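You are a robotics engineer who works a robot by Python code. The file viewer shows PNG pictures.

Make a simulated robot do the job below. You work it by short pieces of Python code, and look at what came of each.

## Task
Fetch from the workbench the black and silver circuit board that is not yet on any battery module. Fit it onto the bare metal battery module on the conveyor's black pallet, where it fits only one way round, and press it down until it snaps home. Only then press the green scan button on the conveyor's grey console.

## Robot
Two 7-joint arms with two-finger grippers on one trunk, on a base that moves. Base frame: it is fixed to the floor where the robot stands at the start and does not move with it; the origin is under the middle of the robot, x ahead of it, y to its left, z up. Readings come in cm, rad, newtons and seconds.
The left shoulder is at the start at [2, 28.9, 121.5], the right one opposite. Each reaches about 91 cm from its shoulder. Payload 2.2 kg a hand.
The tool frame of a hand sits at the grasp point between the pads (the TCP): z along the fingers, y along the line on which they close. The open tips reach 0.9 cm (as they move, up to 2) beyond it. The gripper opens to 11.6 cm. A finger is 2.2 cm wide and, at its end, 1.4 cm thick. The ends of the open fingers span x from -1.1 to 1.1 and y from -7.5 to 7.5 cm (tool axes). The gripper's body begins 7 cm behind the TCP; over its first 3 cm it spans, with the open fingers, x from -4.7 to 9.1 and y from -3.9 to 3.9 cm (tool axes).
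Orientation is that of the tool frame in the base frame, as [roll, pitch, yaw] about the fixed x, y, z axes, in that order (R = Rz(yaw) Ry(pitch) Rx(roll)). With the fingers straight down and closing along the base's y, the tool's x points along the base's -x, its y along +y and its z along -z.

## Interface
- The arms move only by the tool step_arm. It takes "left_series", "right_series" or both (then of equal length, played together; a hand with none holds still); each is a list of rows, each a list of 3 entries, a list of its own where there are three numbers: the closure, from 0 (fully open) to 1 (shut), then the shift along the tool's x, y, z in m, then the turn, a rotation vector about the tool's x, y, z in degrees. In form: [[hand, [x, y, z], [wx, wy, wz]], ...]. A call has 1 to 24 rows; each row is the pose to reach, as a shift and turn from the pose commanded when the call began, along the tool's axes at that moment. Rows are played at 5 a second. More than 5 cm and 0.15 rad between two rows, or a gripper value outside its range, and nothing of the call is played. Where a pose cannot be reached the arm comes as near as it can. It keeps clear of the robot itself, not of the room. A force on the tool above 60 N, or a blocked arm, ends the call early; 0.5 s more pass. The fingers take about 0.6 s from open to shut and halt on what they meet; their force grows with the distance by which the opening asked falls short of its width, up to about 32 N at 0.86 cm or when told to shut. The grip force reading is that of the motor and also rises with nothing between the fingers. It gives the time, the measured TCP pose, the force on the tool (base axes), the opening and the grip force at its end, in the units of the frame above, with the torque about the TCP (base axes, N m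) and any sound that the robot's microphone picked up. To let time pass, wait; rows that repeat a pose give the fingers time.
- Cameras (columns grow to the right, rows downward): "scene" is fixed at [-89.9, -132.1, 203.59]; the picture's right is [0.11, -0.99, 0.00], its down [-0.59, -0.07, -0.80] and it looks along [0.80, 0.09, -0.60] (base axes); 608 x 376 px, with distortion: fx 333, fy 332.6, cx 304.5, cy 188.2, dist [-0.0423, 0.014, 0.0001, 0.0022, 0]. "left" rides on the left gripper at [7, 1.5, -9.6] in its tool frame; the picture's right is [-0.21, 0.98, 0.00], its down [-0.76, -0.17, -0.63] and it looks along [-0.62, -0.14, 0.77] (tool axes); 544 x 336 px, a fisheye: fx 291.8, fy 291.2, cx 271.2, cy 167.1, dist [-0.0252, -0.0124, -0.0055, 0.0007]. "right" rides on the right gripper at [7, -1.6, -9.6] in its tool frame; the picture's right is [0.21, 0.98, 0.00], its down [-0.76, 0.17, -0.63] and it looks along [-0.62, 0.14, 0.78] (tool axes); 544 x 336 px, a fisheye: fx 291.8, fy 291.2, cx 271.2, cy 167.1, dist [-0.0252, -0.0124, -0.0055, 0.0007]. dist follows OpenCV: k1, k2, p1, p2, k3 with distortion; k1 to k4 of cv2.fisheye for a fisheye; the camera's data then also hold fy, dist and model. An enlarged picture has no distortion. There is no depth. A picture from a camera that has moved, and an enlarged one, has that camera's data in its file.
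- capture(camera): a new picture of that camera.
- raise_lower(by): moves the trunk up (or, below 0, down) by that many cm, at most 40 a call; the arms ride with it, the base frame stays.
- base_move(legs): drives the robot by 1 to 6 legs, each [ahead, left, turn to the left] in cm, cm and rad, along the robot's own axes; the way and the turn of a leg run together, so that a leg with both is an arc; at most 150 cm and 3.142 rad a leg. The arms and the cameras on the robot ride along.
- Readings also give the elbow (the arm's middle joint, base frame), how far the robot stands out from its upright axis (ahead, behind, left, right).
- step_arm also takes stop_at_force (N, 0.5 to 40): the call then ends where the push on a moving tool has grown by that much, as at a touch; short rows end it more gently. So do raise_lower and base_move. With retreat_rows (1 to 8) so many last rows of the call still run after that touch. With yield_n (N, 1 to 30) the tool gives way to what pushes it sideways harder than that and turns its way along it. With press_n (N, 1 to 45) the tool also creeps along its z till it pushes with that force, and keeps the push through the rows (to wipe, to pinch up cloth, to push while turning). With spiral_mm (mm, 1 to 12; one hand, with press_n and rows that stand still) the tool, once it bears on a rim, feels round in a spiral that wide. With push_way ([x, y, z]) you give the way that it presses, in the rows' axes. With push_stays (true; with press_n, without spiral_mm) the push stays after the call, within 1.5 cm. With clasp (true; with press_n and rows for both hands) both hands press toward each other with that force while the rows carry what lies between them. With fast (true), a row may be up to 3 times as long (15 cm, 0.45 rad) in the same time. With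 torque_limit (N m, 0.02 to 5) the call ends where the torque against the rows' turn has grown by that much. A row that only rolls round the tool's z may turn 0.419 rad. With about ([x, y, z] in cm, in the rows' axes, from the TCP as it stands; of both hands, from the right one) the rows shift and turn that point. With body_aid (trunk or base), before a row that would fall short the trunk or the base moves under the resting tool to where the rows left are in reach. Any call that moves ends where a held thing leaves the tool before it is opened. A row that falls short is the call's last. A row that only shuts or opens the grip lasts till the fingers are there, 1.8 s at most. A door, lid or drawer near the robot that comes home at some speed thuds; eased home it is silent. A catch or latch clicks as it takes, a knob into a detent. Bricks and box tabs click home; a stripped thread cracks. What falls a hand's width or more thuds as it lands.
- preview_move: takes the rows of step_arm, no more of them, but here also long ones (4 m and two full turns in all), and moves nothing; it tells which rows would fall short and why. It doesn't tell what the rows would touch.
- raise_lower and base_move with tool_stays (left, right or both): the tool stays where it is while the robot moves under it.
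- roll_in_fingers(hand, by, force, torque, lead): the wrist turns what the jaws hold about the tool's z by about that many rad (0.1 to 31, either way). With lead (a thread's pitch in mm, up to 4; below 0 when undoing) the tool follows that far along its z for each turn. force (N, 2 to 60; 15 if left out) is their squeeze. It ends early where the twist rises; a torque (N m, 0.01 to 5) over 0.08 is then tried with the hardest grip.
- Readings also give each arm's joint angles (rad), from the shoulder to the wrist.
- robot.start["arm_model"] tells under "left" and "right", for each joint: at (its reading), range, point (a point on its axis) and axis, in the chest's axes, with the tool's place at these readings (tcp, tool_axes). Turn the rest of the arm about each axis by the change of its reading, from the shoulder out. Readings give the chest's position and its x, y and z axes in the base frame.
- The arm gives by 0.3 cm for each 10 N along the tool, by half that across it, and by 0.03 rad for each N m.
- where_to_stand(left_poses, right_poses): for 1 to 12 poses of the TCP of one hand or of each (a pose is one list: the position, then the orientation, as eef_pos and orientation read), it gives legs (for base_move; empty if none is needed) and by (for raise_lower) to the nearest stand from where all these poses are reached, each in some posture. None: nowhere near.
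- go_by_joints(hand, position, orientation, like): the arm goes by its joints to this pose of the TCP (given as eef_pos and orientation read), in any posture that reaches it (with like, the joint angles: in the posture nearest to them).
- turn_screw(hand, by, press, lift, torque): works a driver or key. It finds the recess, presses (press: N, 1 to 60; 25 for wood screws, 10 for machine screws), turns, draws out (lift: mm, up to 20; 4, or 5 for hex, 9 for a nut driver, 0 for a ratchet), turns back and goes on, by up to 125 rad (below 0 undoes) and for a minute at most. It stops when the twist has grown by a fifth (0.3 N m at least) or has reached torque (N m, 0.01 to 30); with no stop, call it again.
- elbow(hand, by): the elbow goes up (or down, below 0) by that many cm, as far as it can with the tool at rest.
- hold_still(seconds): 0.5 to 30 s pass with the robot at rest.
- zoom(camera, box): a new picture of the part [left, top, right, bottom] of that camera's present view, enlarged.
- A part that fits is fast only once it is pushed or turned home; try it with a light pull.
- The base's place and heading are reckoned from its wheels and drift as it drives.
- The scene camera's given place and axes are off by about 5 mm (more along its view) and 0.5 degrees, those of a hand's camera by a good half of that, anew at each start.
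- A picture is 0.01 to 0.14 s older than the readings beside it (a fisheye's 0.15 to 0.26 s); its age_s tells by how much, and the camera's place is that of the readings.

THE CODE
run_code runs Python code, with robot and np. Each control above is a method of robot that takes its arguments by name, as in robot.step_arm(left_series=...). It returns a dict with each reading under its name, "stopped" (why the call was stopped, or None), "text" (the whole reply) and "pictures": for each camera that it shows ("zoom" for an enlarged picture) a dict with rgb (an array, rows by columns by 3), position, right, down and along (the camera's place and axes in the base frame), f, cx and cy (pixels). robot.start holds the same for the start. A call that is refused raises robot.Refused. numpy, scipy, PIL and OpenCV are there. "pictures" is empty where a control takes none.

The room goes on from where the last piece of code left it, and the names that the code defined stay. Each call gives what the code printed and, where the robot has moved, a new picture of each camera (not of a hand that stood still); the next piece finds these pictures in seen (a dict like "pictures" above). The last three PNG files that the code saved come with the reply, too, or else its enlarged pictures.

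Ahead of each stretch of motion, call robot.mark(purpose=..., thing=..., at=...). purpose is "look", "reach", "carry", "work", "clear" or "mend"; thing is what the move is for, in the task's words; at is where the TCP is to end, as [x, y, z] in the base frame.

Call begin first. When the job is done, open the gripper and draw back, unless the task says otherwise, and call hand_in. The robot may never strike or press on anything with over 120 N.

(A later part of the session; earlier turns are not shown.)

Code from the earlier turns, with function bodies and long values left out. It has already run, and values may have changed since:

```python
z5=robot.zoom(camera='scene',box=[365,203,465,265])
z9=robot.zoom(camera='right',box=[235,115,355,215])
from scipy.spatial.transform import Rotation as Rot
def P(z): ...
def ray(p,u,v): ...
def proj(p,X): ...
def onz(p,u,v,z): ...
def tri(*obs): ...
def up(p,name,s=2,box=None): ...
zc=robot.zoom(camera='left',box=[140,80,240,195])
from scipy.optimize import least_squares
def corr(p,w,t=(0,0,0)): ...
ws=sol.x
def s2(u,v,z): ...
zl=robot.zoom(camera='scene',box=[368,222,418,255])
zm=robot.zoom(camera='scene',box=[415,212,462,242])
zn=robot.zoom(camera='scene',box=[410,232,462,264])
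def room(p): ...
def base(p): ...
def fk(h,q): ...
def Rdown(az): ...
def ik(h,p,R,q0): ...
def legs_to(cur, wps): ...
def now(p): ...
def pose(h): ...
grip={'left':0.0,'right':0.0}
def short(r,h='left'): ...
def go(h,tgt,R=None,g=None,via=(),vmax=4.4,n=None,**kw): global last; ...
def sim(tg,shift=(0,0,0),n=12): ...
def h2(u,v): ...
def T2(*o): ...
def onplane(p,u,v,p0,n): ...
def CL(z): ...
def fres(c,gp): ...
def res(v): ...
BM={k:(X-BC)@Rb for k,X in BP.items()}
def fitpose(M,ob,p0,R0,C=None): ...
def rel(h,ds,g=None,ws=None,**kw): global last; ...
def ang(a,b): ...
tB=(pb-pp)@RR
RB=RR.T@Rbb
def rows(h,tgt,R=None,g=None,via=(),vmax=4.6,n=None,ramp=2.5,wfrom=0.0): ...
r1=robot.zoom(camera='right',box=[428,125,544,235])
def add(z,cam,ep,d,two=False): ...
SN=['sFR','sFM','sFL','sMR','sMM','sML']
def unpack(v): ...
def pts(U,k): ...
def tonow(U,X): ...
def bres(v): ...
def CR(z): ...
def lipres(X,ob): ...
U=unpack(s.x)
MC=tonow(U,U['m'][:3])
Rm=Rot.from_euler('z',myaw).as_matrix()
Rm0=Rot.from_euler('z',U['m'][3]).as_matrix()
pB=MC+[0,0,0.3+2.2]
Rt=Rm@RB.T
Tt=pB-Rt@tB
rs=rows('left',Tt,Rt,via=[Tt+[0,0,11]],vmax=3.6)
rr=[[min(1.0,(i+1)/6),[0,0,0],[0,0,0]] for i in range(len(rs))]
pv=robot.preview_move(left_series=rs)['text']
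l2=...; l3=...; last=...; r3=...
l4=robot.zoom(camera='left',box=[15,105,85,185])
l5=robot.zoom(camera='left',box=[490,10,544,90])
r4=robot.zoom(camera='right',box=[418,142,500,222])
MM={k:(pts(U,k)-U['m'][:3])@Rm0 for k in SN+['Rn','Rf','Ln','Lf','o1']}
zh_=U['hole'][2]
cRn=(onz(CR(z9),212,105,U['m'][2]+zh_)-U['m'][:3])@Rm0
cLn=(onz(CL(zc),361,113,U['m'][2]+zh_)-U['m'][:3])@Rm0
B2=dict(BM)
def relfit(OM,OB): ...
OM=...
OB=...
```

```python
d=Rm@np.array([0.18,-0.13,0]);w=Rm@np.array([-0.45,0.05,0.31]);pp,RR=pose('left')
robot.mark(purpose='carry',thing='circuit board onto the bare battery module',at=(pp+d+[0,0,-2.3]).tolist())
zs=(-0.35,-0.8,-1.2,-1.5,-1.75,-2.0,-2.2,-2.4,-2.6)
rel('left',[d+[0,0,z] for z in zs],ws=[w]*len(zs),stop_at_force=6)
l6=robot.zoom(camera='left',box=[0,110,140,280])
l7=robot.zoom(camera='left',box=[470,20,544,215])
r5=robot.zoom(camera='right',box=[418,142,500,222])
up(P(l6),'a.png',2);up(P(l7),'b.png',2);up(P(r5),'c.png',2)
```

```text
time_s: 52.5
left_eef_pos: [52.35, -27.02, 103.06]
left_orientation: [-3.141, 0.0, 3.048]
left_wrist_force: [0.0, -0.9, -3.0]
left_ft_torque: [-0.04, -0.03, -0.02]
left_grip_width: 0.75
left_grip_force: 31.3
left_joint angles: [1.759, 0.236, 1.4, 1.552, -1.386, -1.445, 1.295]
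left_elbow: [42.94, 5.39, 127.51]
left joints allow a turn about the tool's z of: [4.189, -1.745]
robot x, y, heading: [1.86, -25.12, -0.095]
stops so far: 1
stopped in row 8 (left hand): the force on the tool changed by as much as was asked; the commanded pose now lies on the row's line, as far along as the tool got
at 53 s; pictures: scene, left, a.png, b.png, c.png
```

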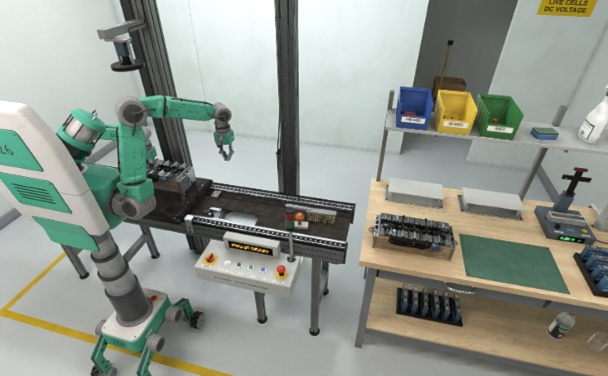

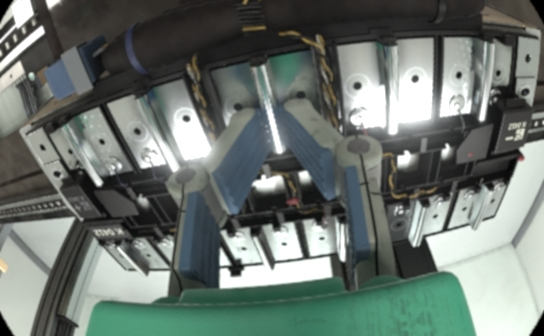

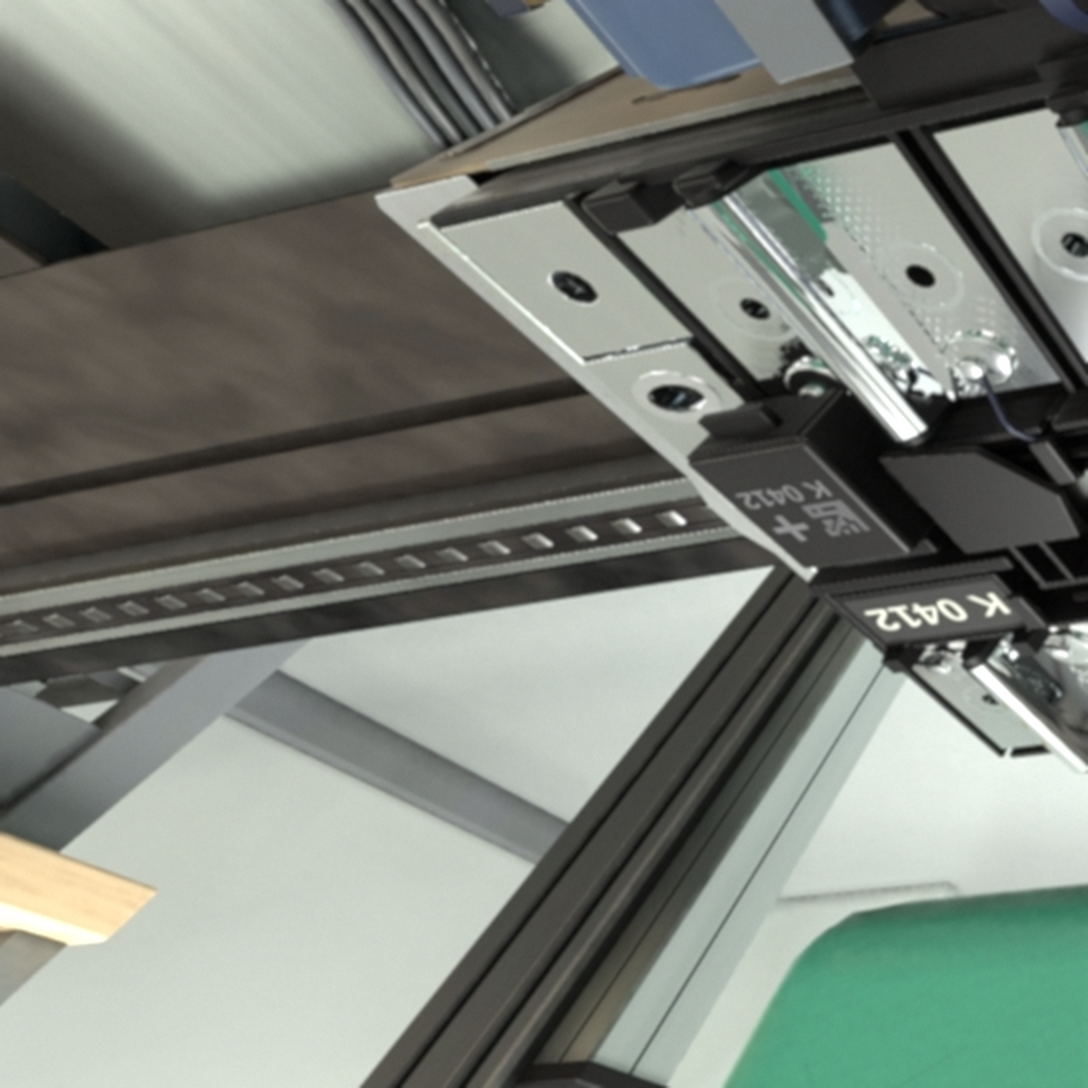

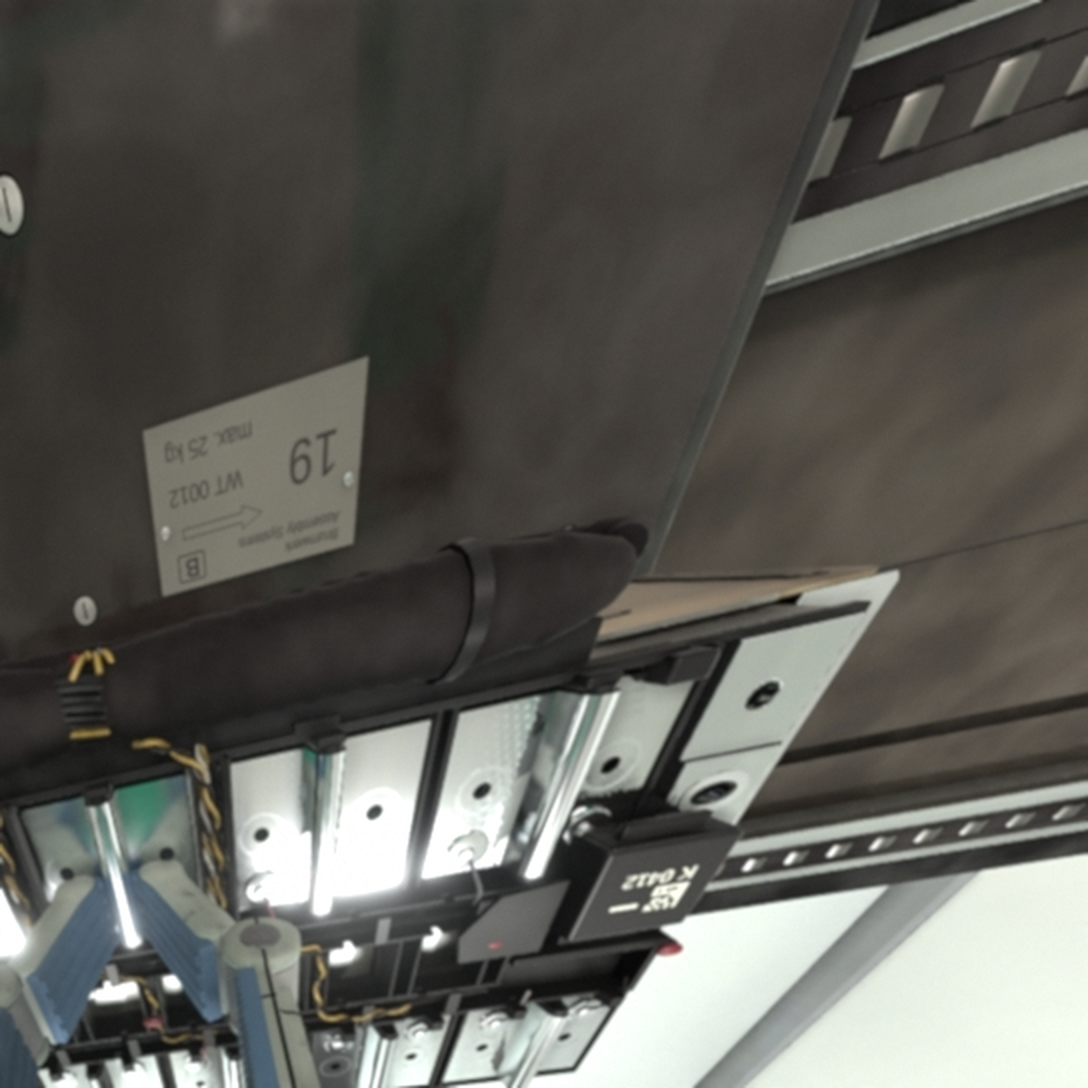

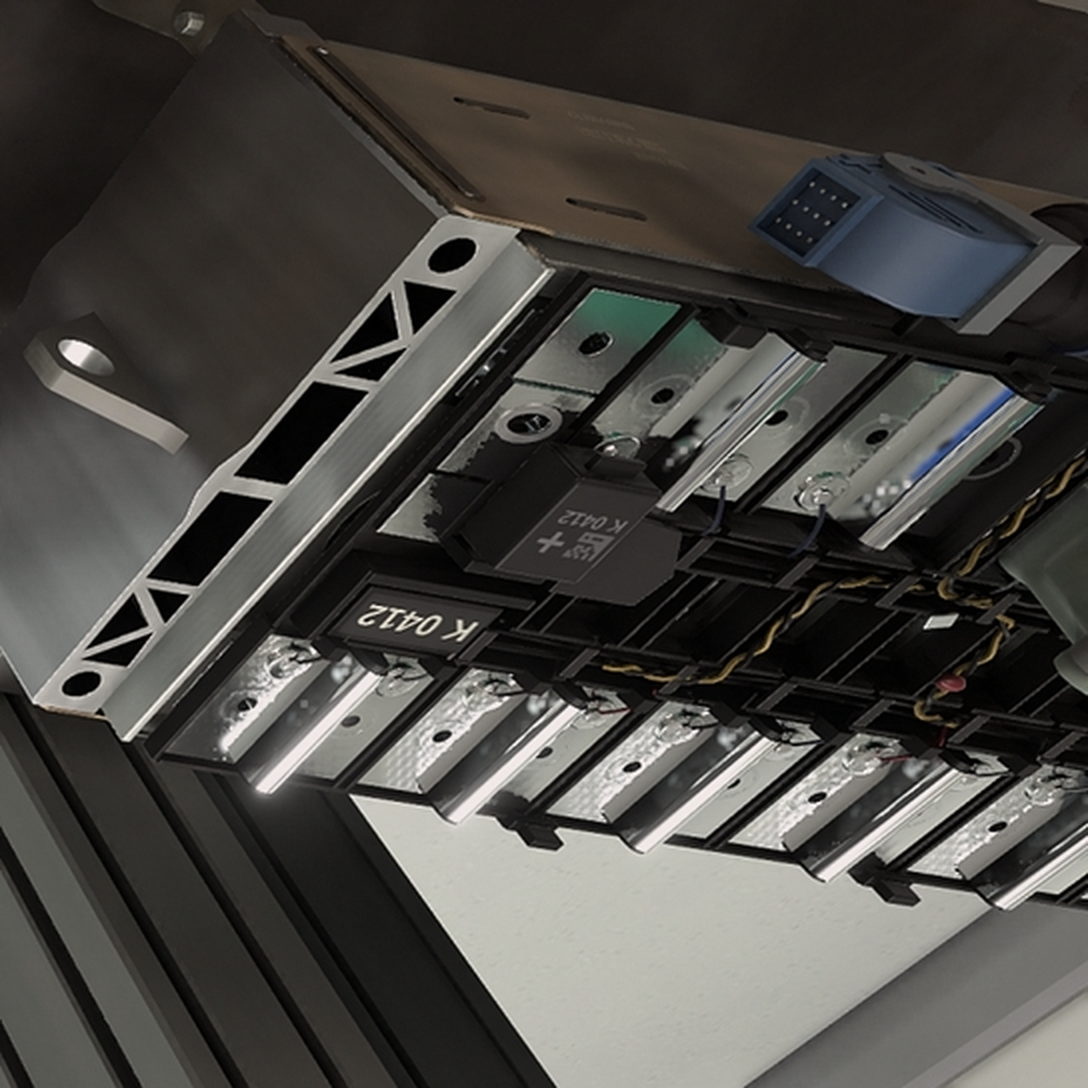

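```python
def OMR(z): return [(r3,'R',{'sFM':(616,20),'sFL':(965,111),'sMR':(50,179),'sMM':(431,218),'sML':(719,325),'la':(569,148),'lb':(708,180),'lc':(618,267),'ld':(487,238)}),(z,'R',{'Rn':(451,256),'Rf':(81,683),'cR':(440,216)})]
print(P(r4)['position'],P(r5)['position'],P(r4)['along'],P(r5)['along'])
OM=[(l7,'L',{'sMM':(85,610),'sFM':(7,204),'la':(143,431),'lb':(369,356),'lc':(354,544),'ld':(163,597)}),(l6,'L',{'cR':(375,196)}),(l7,'L',{'cL':(899,570)})]+OMR(r4)
OB=[(l6,'L',{'n12':(575,287),'n11':(754,309),'n10':(920,275),'n9':(1077,244),'f12':(991,699)}),(l7,'L',{'n1':(765,695),'n2':(611,765),'n3':(483,791),'n4':(375,812),'n5':(262,834),'n6':(167,854),'n7':(68,874),'f1':(564,1037),'f2':(483,1047),'f3':(409,1055)}),
(r4,'R',{'n12':(596,343),'n11':(663,396),'n10':(776,417),'n9':(877,437),'f12':(248,705),'f10':(442,737),'f8':(632,767),'f6':(818,798),'f4':(998,827)})]
v=relfit(OM,OB)
```

```text
[ 25.34 -82.14 136.75] [ 25.33 -82.17 136.8 ] [ 0.629  0.075 -0.773] [ 0.629  0.076 -0.774]
board [-0.081  0.18   0.925] [ 0.286 -0.395  0.048] sd [0.024 0.025 0.029] [0.072 0.122 0.044] shape [-7.636 18.243 -6.122 14.663  0.013] rms 1.081168603900818 max 4.505652901590433
cams [ 0.    -0.002  0.002  0.208 -0.126 -0.085 -0.006  0.001 -0.     0.094 -0.227 -0.168]
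at 53 s; pictures: none, as the robot has not moved
```

```python
d=Rm@np.array([0.08,-0.19,0]);pp,RR=pose('left')
robot.mark(purpose='carry',thing='circuit board onto the bare battery module',at=(pp+d+[0,0,-0.5]).tolist())
zs=(0.04,-0.05,-0.2,-0.35,-0.5,-0.65,-0.8,-0.95)
rel('left',[d+[0,0,z] for z in zs],stop_at_force=9)
def look3():
    a=robot.zoom(camera='left',box=[0,110,140,280]);b=robot.zoom(camera='left',box=[470,20,544,215]);c=robot.zoom(camera='right',box=[418,142,500,222])
    up(P(a),'a.png',2);up(P(b),'b.png',2);up(P(c),'c.png',2);return a,b,c
l8,l9,r6=look3()
```

```text
time_s: 54.2
left_eef_pos: [52.38, -27.17, 103.03]
left_orientation: [-3.141, -0.002, 3.048]
left_wrist_force: [-1.8, 0.5, -2.9]
left_ft_torque: [-0.01, 0.0, -0.05]
left_grip_width: 0.75
left_grip_force: 32.4
left_joint angles: [1.765, 0.23, 1.393, 1.546, -1.379, -1.443, 1.292]
left_elbow: [42.73, 5.45, 127.84]
left joints allow a turn about the tool's z of: [4.189, -1.745]
robot x, y, heading: [1.86, -25.12, -0.095]
stops so far: 1
stopped in row 6 (left hand): the force on the tool changed by as much as was asked; the commanded pose now lies on the row's line, as far along as the tool got
at 54 s; pictures: scene, a.png, b.png, c.png
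```

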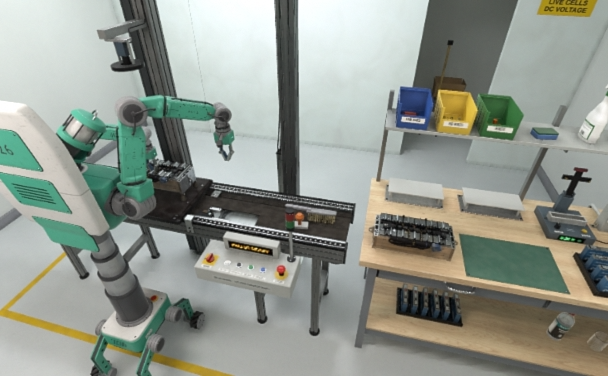

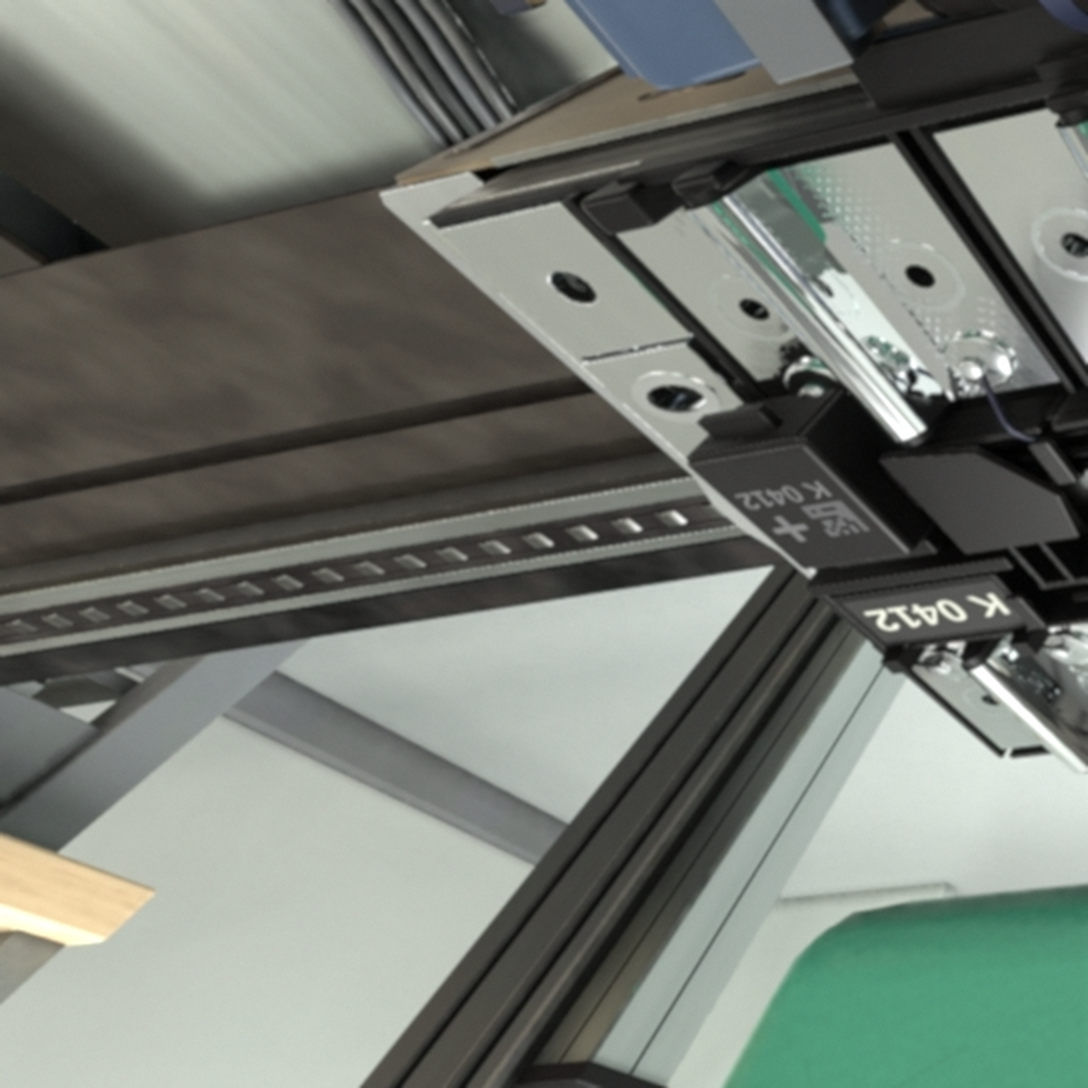

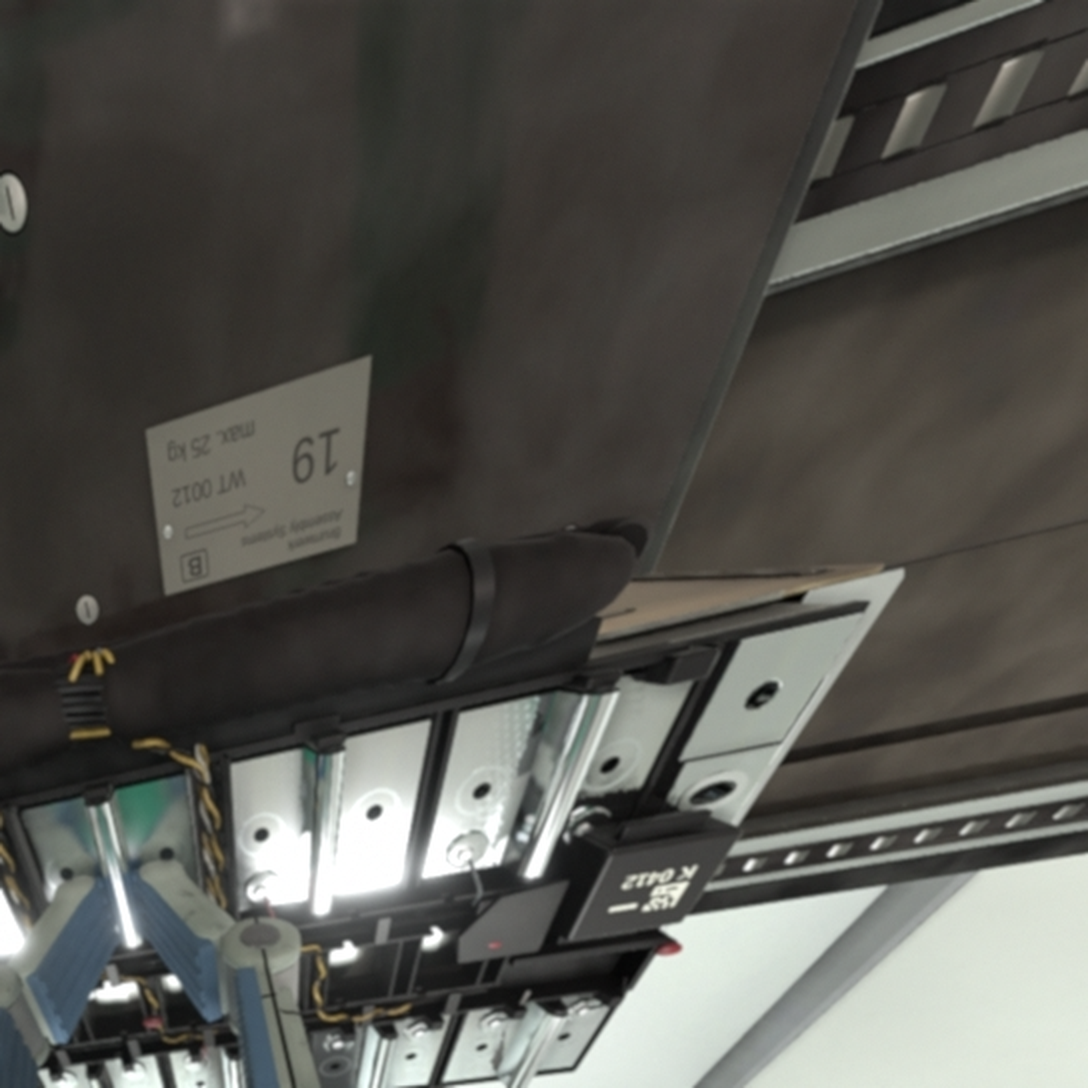

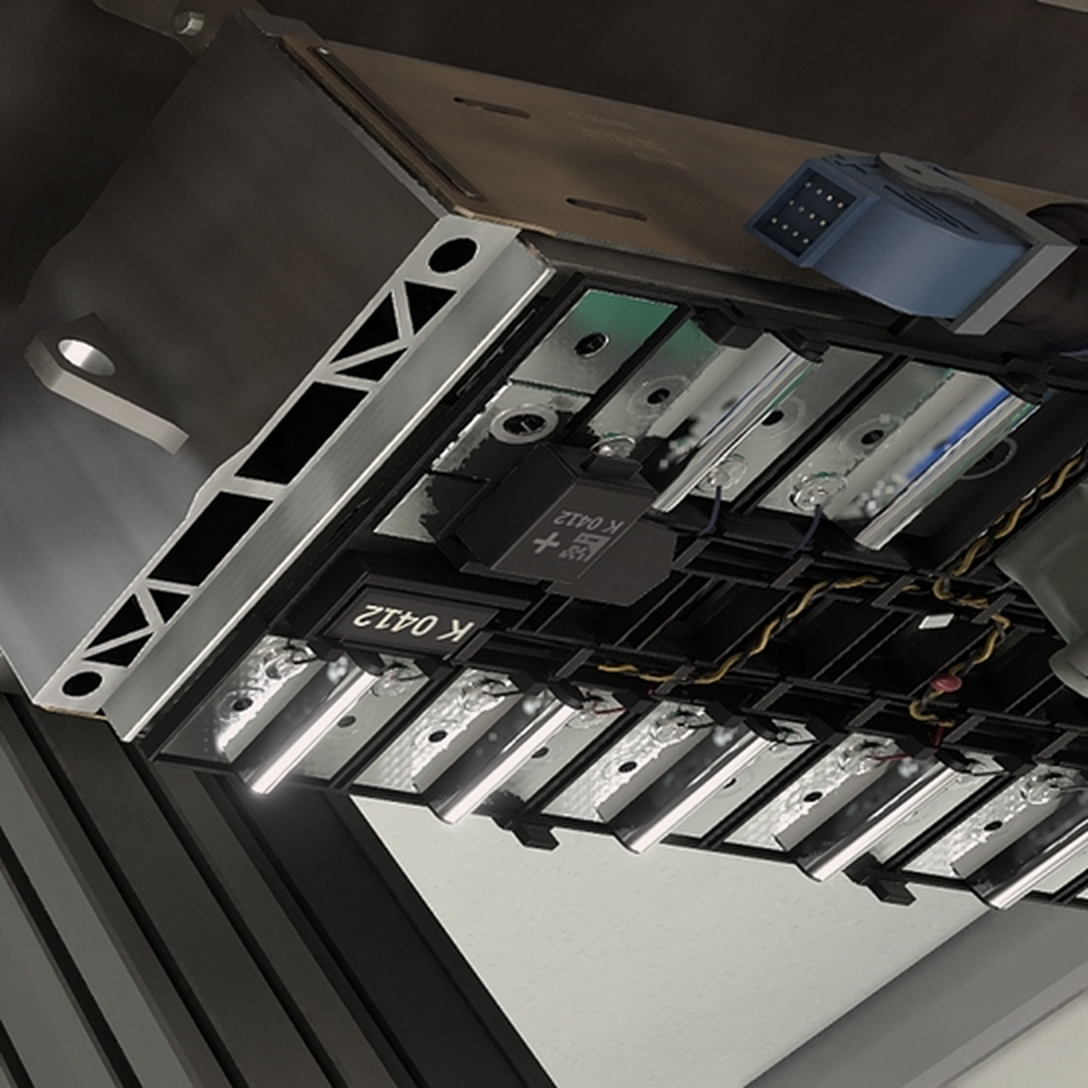

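```python
OM=[(l9,'L',{'sMM':(87,609),'sFM':(10,202),'la':(145,430),'lb':(372,354),'lc':(357,543),'ld':(165,595)}),(l8,'L',{'cR':(380,192)}),(l9,'L',{'cL':(904,568)})]+OMR(r4)
OB=[(l8,'L',{'n12':(574,287),'n11':(754,309),'n10':(920,276),'n9':(1077,244),'f12':(990,699)}),(l9,'L',{'n1':(765,695),'n2':(611,765),'n3':(483,791),'n4':(375,812),'n5':(262,834),'n6':(167,854),'n7':(68,874),'f1':(564,1037),'f2':(483,1047),'f3':(409,1055)}),
(r4,'R',{'n12':(591,344),'n11':(658,396),'n10':(771,418),'n9':(872,437),'f12':(243,705),'f10':(437,736),'f8':(627,767),'f6':(813,797),'f4':(993,826)})]
v=relfit(OM,OB)
def CS(z): return corr(P(z),ws)
refM=[('Ln',zl,216,275),('Rn',zn,1013,353),('Rf',zm,906,377)]
refB=[('n1',zl,355,231),('n2',zl,488,220),('n3',zl,631,245),('n4',zl,758,265),('n5',zl,902,290),('n6',zl,1030,311),('n12',zn,886,259),('n10',zn,600,179),('n9',zn,466,157),('n8',zn,315,131),('f12',zm,808,353),('f11',zm,650,327),('f10',zm,512,305),('f9',zm,356,281)]
def f(v):
    R=Rot.from_euler('z',v[3]).as_matrix();B=dict(B2);B['n1']=np.array([-6.12,14.66,0]);B['n12']=np.array([-6.12,-14.66,0])
    r=[proj(CS(z),v[:3]+R@MM[k])[0]-h2(a,b) for k,z,a,b in refM]+[proj(CS(z5),v[:3]+R@MM['Lf'])[0]-(78,74)]
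    r+=[proj(CS(z),v[:3]+R@(B[k]+[0,v[5],v[4]]))[0]-h2(a,b) for k,z,a,b in refB]
    return np.concatenate(r)
s_=least_squares(f,[29,-171,97,-0.13,0.5,0]);print(s_.x,np.abs(s_.fun).max())
```

```text
board [-0.047  0.083  0.923] [ 0.25  -0.305  0.054] sd [0.024 0.025 0.029] [0.072 0.122 0.044] shape [-7.63  18.223 -6.124 14.663  0.017] rms 1.0823525746908729 max 4.421567278980755
cams [-0.003 -0.002  0.001  0.16  -0.15  -0.04  -0.007  0.001 -0.     0.092 -0.234 -0.206]
[  29.895 -171.49    95.185   -0.136    0.604   -0.115] 3.6979818370858766
at 54 s; pictures: none, as the robot has not moved
```

```python
d=Rm@np.array([0.02,-0.06,0]);pp,RR=pose('left')
robot.mark(purpose='work',thing='press the circuit board until it snaps home',at=(pp+d+[0,0,-0.35]).tolist())
rel('left',[d]*5,press_n=35)
la_,lb_,r7=look3()
```

```text
time_s: 55.4
left_eef_pos: [52.44, -27.19, 102.75]
left_orientation: [-3.138, 0.01, 3.047]
left_wrist_force: [0.5, 3.1, 29.2]
left_mean force: [-0.93, 2.57, 21.03]
left_ft_torque: [0.13, -0.05, -0.05]
left_grip_width: 0.75
left_grip_force: 31.6
left_joint angles: [1.763, 0.225, 1.381, 1.541, -1.386, -1.424, 1.29]
left_elbow: [42.6, 5.2, 127.69]
left joints allow a turn about the tool's z of: [4.189, -1.745]
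robot x, y, heading: [1.86, -25.12, -0.095]
stops so far: 1
at 55 s; pictures: scene, a.png, b.png, c.png
```

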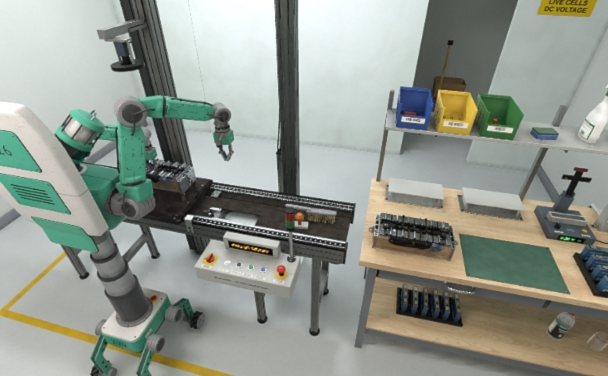

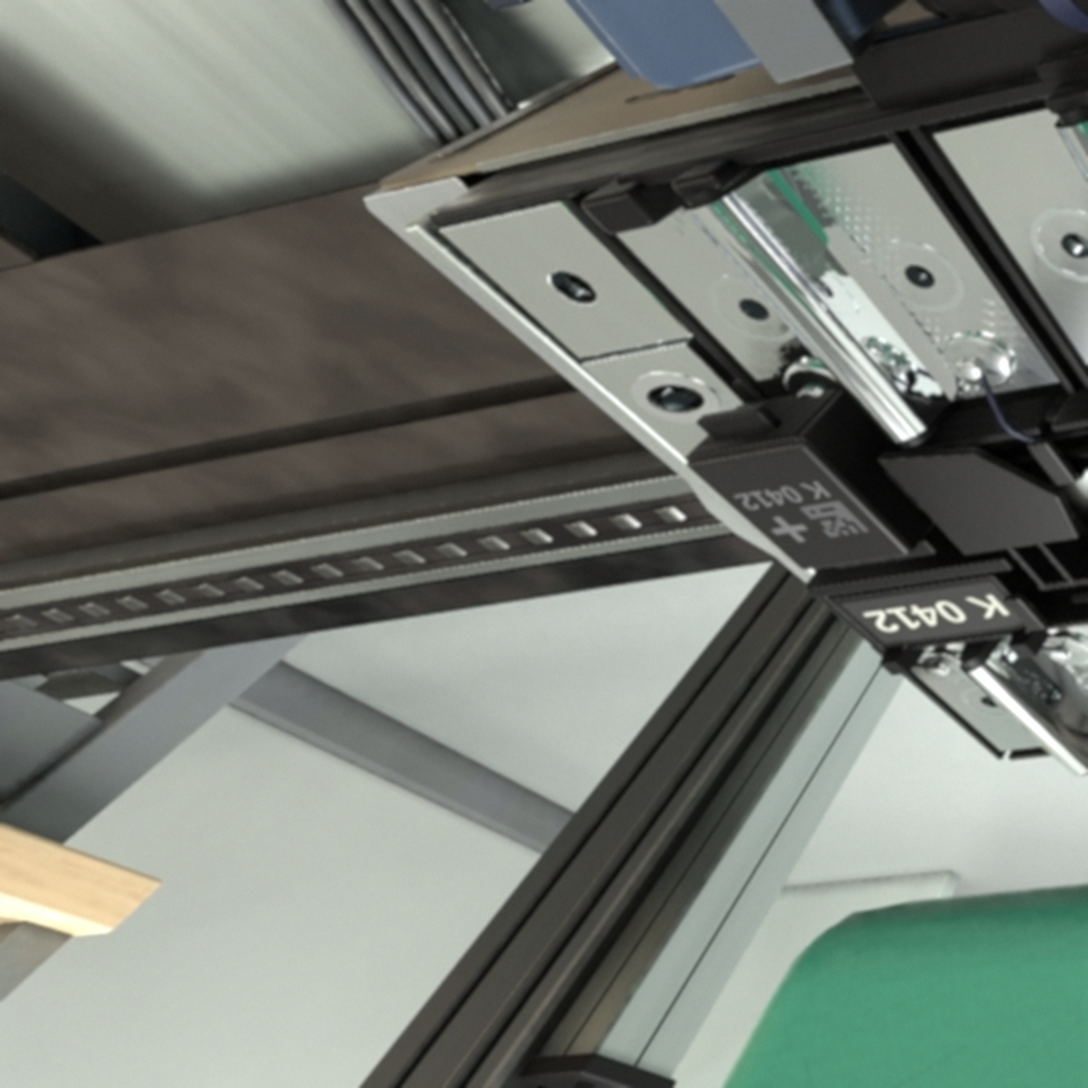

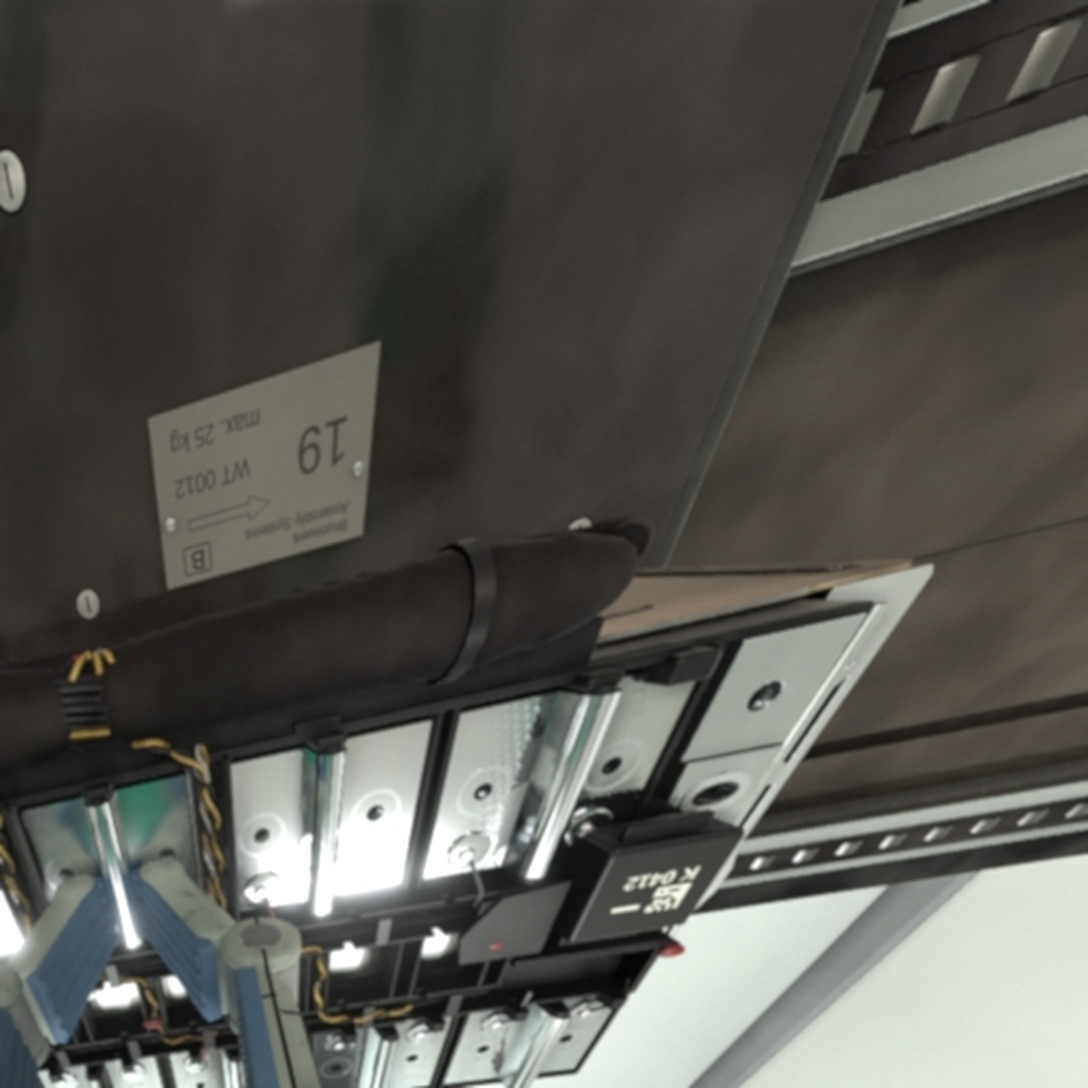

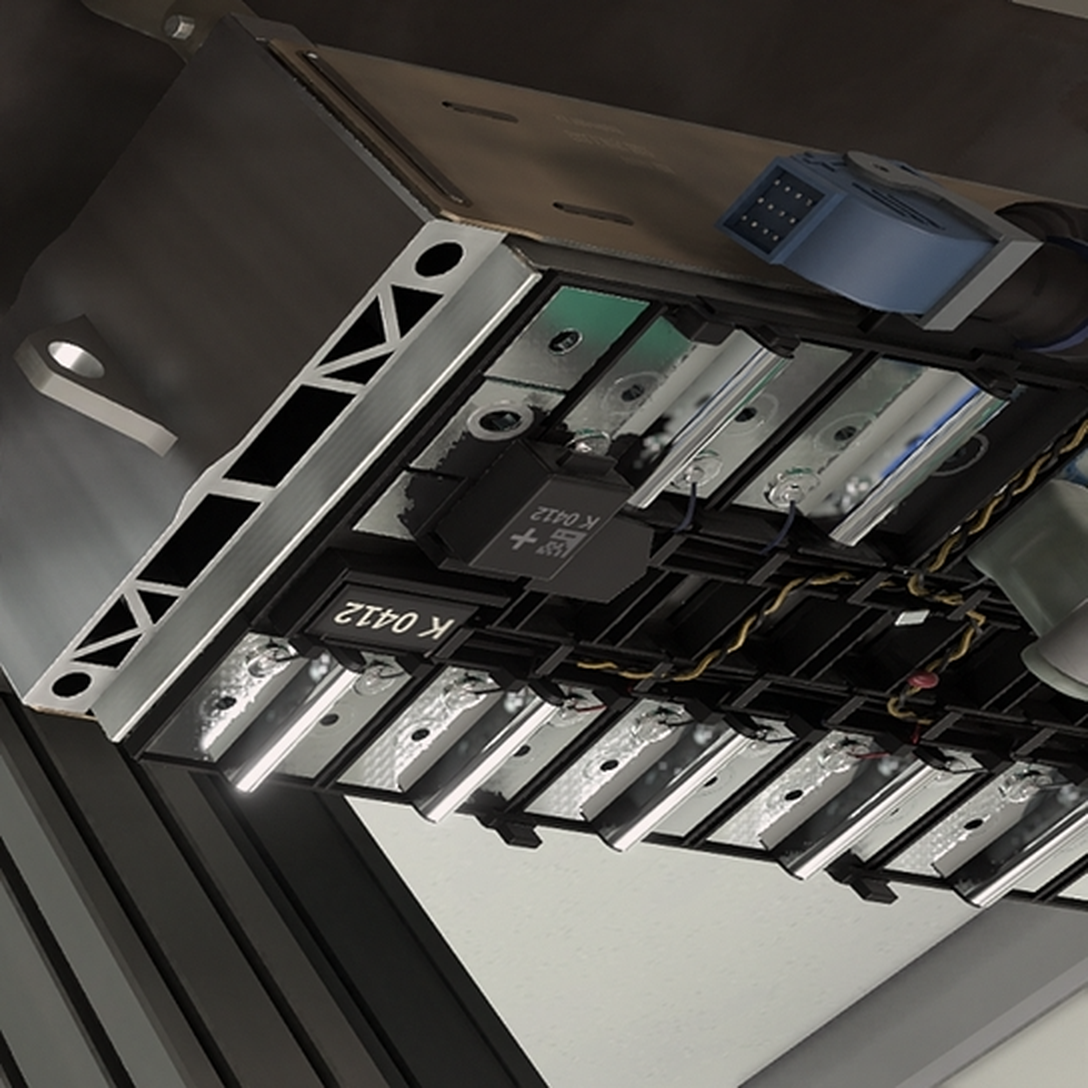

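```python
print(last['text']);print(last.keys())
r8=robot.zoom(camera='right',box=[415,130,544,235])
lc_,ld_,r9=look3()
up(P(r8),'a.png',2)
```

```text
time_s: 55.4
left_eef_pos: [52.44, -27.19, 102.75]
left_orientation: [-3.138, 0.01, 3.047]
left_wrist_force: [0.5, 3.1, 29.2]
left_mean force: [-0.93, 2.57, 21.03]
left_ft_torque: [0.13, -0.05, -0.05]
left_grip_width: 0.75
left_grip_force: 31.6
left_joint angles: [1.763, 0.225, 1.381, 1.541, -1.386, -1.424, 1.29]
left_elbow: [42.6, 5.2, 127.69]
right_eef_pos: [32.06, -81.21, 127.3]
right_orientation: [3.138, 0.003, 3.042]
right_wrist_force: [0.4, -1.0, 0.7]
right_mean force: [-0.34, 0.1, 0.28]
right_ft_torque: [0.01, 0.0, -0.01]
right_grip_width: 0.01
right_grip_force: 22.8
right_joint angles: [2.932, -0.017, -0.74, 1.772, 0.168, -1.229, -0.782]
right_elbow: [10.74, -55.97, 156.69]
left joints allow a turn about the tool's z of: [4.189, -1.745]
trunk travel left (down, up): [-35.7, 13.3]
robot x, y, heading: [1.86, -25.12, -0.095]
stands out: [55.0, 30.7, 40.8, 58.6]
chest position: [2.09, -24.96, 121.21]
chest axes: [[0.995, -0.0996, -0.0007], [0.0996, 0.995, 0.001], [0.0006, -0.0011, 1.0]]
stops so far: 1
dict_keys(['stopped', 'text', 'time_s', 'left_eef_pos', 'left_orientation', 'left_wrist_force', 'left_mean force', 'left_ft_torque', 'left_grip_width', 'left_grip_force', 'left_joint angles', 'left_elbow', 'right_eef_pos', 'right_orientation', 'right_wrist_force', 'right_mean force', 'right_ft_torque', 'right_grip_width', 'right_grip_force', 'right_joint angles', 'right_elbow', "left joints allow a turn about the tool's z of", 'trunk travel left (down, up)', 'robot x, y, heading', 'stands out', 'chest position', 'chest axes', 'stops so far', 'pictures'])
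at 55 s; pictures: b.png, c.png, a.png
```

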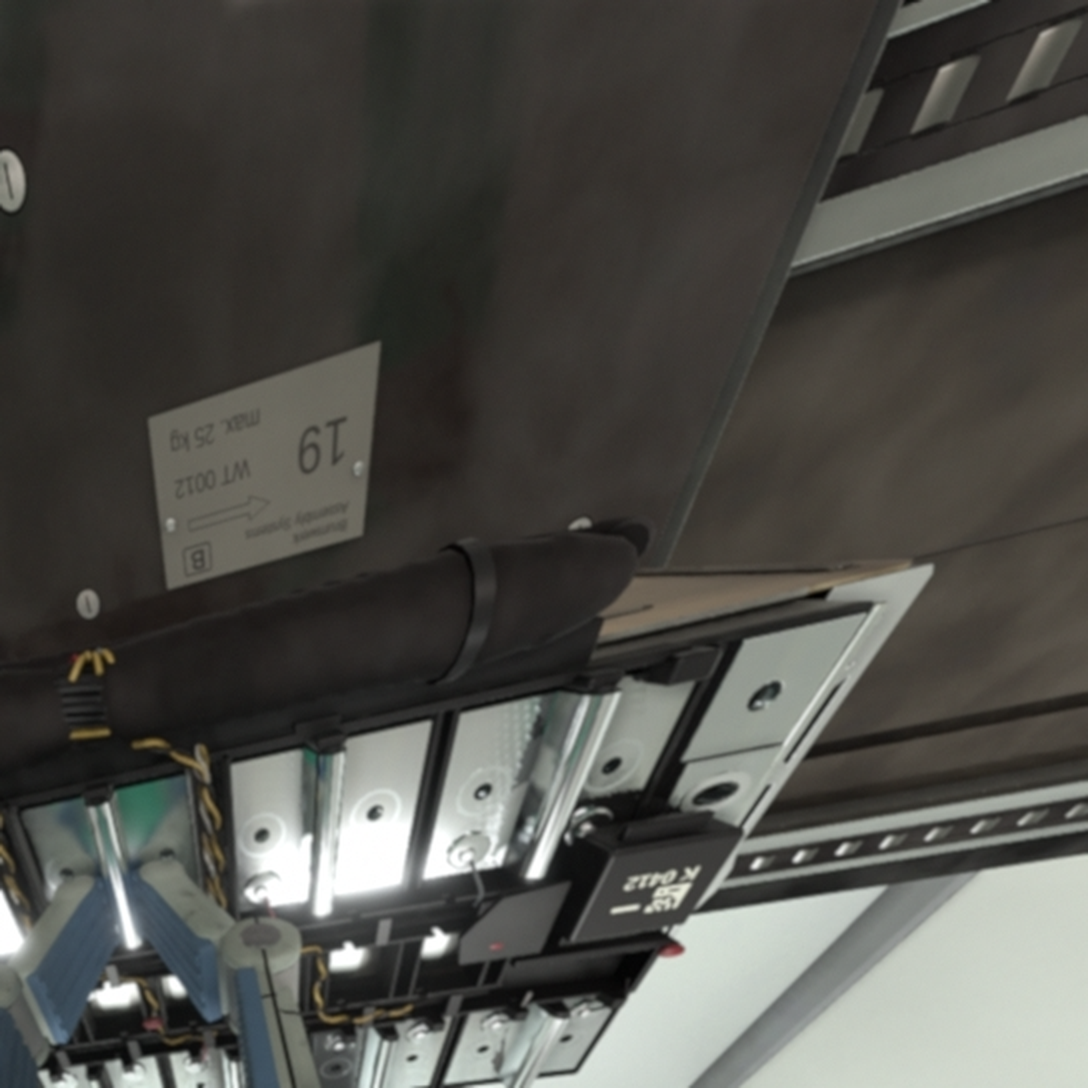

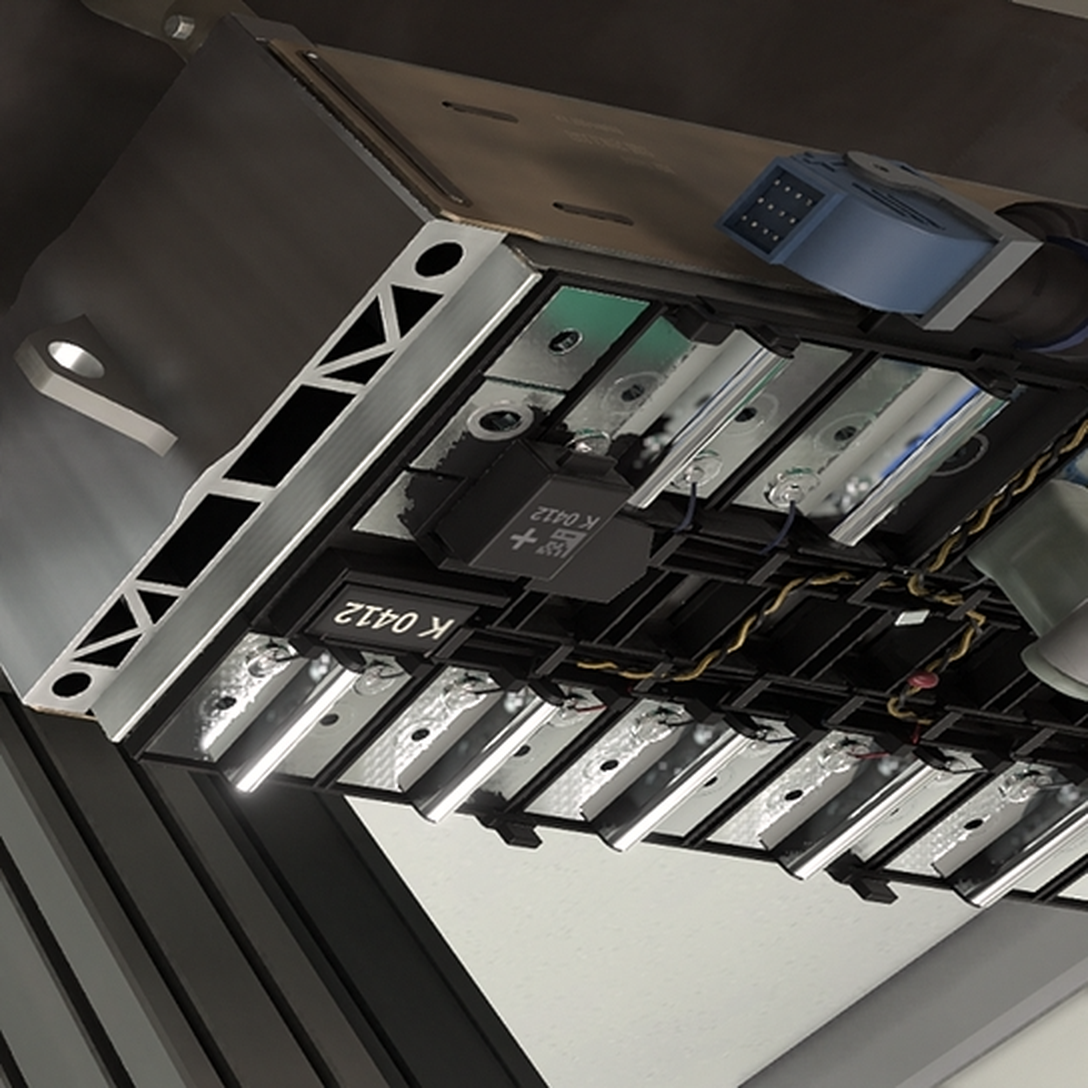

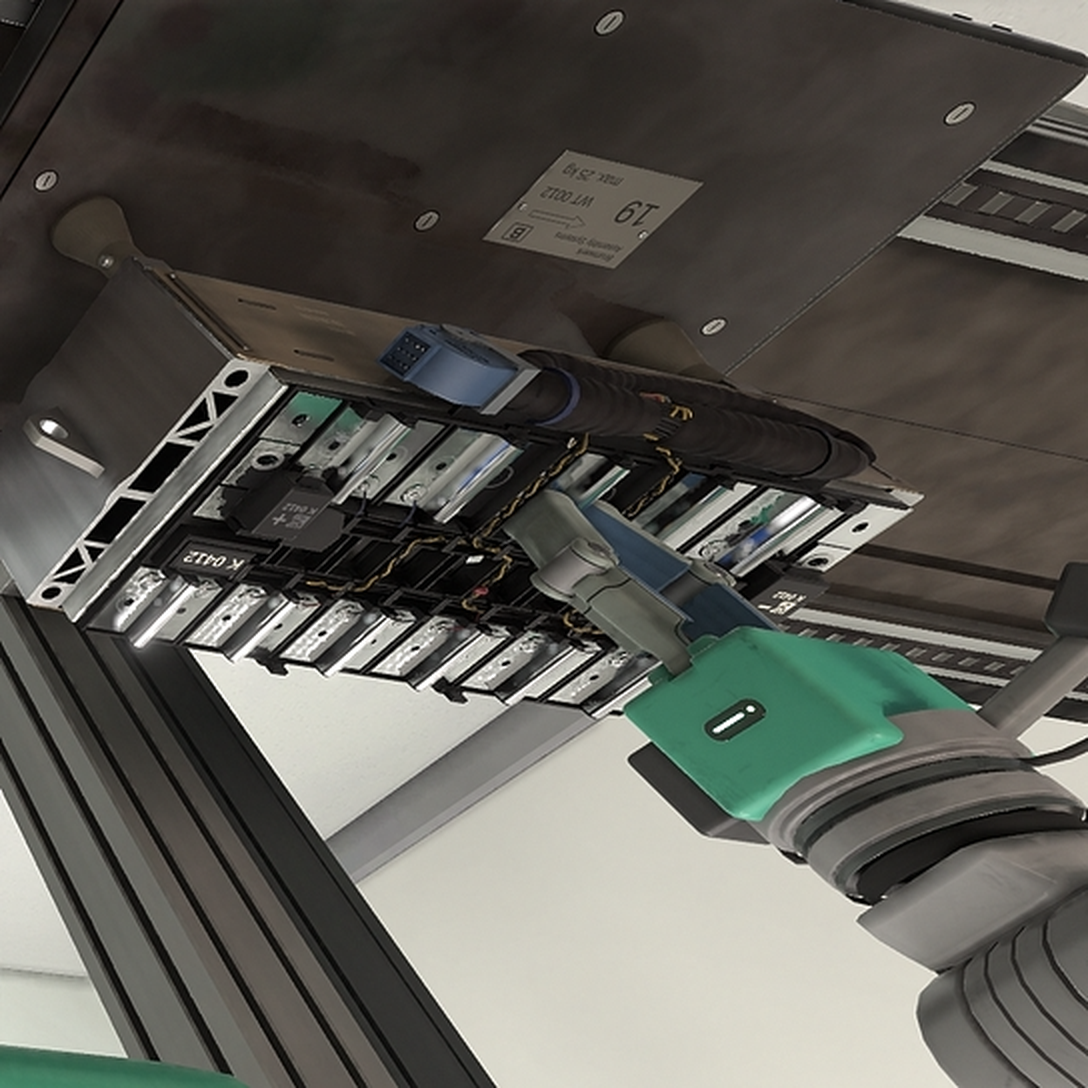

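```python
OM=[(ld_,'L',{'sMM':(87,604),'sFM':(9,181),'la':(147,418),'lb':(381,340),'lc':(364,535),'ld':(167,590)}),(la_,'L',{'cR':(362,199)}),(ld_,'L',{'cL':(934,563)}),
(r8,'R',{'sFM':(609,22),'sFL':(959,113),'sMR':(45,181),'sMM':(426,220),'sML':(713,327),'la':(564,150),'lb':(703,181),'lc':(613,269),'ld':(481,239)}),(r9,'R',{'Rn':(439,260),'Rf':(70,684),'cR':(428,220)})]
OB=[(la_,'L',{'n12':(573,287),'n11':(754,309),'n10':(919,276),'n9':(1077,244),'f12':(989,700)}),(ld_,'L',{'n1':(766,696),'n2':(613,766),'n3':(484,791),'n4':(376,812),'n5':(262,835),'n6':(167,854),'n7':(68,875),'f1':(567,1039),'f2':(484,1049),'f3':(411,1057)}),
(r9,'R',{'n12':(566,341),'n11':(632,394),'n10':(745,414),'n9':(846,434),'f12':(227,704),'f10':(421,734),'f8':(609,765),'f6':(794,795),'f4':(974,824)}),(r8,'R',{'n1':(861,527)})]
v=relfit(OM,OB)
for c_ in [(-7.5,-16),(-7.5,16),(7.5,-16),(7.5,16)]: print(c_,(v[12:15]+Rot.from_rotvec(v[15:18]).apply([*c_,0]))[2])
```

```text
board [-0.014  0.024  0.713] [ 0.203 -1.109  0.068] sd [0.023 0.024 0.029] [0.067 0.121 0.043] shape [-7.63  18.228 -6.127 14.656  0.024] rms 0.8813849893957609 max 3.3054513670315564
cams [ 0.    -0.002  0.002  0.144 -0.063 -0.034 -0.005  0.001 -0.     0.231 -0.227 -0.069]
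(-7.5, -16) 0.5115005854391199
(-7.5, 16) 0.6246074434430414
(7.5, -16) 0.8018508940626589
(7.5, 16) 0.9149577520665804
at 55 s; pictures: none, as the robot has not moved
```

```python
w=Rm@np.array([0,1.0,0])
robot.mark(purpose='work',thing='press the circuit board until it snaps home',at=(pose('left')[0]+[0.1,0,-0.1]).tolist())
rel('left',[[0,0,0]]*7,ws=[w*a for a in(0.7,1.4,2.1,2.8,3.3,3.6,3.7)],press_n=45,about=[0,0,2.05])
le_,lf_,r10=look3()
```

```text
time_s: 57.0
left_eef_pos: [52.53, -27.27, 102.81]
left_orientation: [-3.135, -0.032, 3.047]
left_wrist_force: [-4.4, 5.0, 41.6]
left_ft_torque: [0.21, -0.52, -0.02]
left_grip_width: 0.75
left_grip_force: 31.5
left_joint angles: [1.752, 0.213, 1.384, 1.489, -1.346, -1.443, 1.248]
left_elbow: [42.96, 4.57, 127.17]
left joints allow a turn about the tool's z of: [4.189, -2.443]
robot x, y, heading: [1.86, -25.12, -0.095]
heard: snap
stops so far: 1
at 57 s; pictures: scene, a.png, b.png, c.png
```

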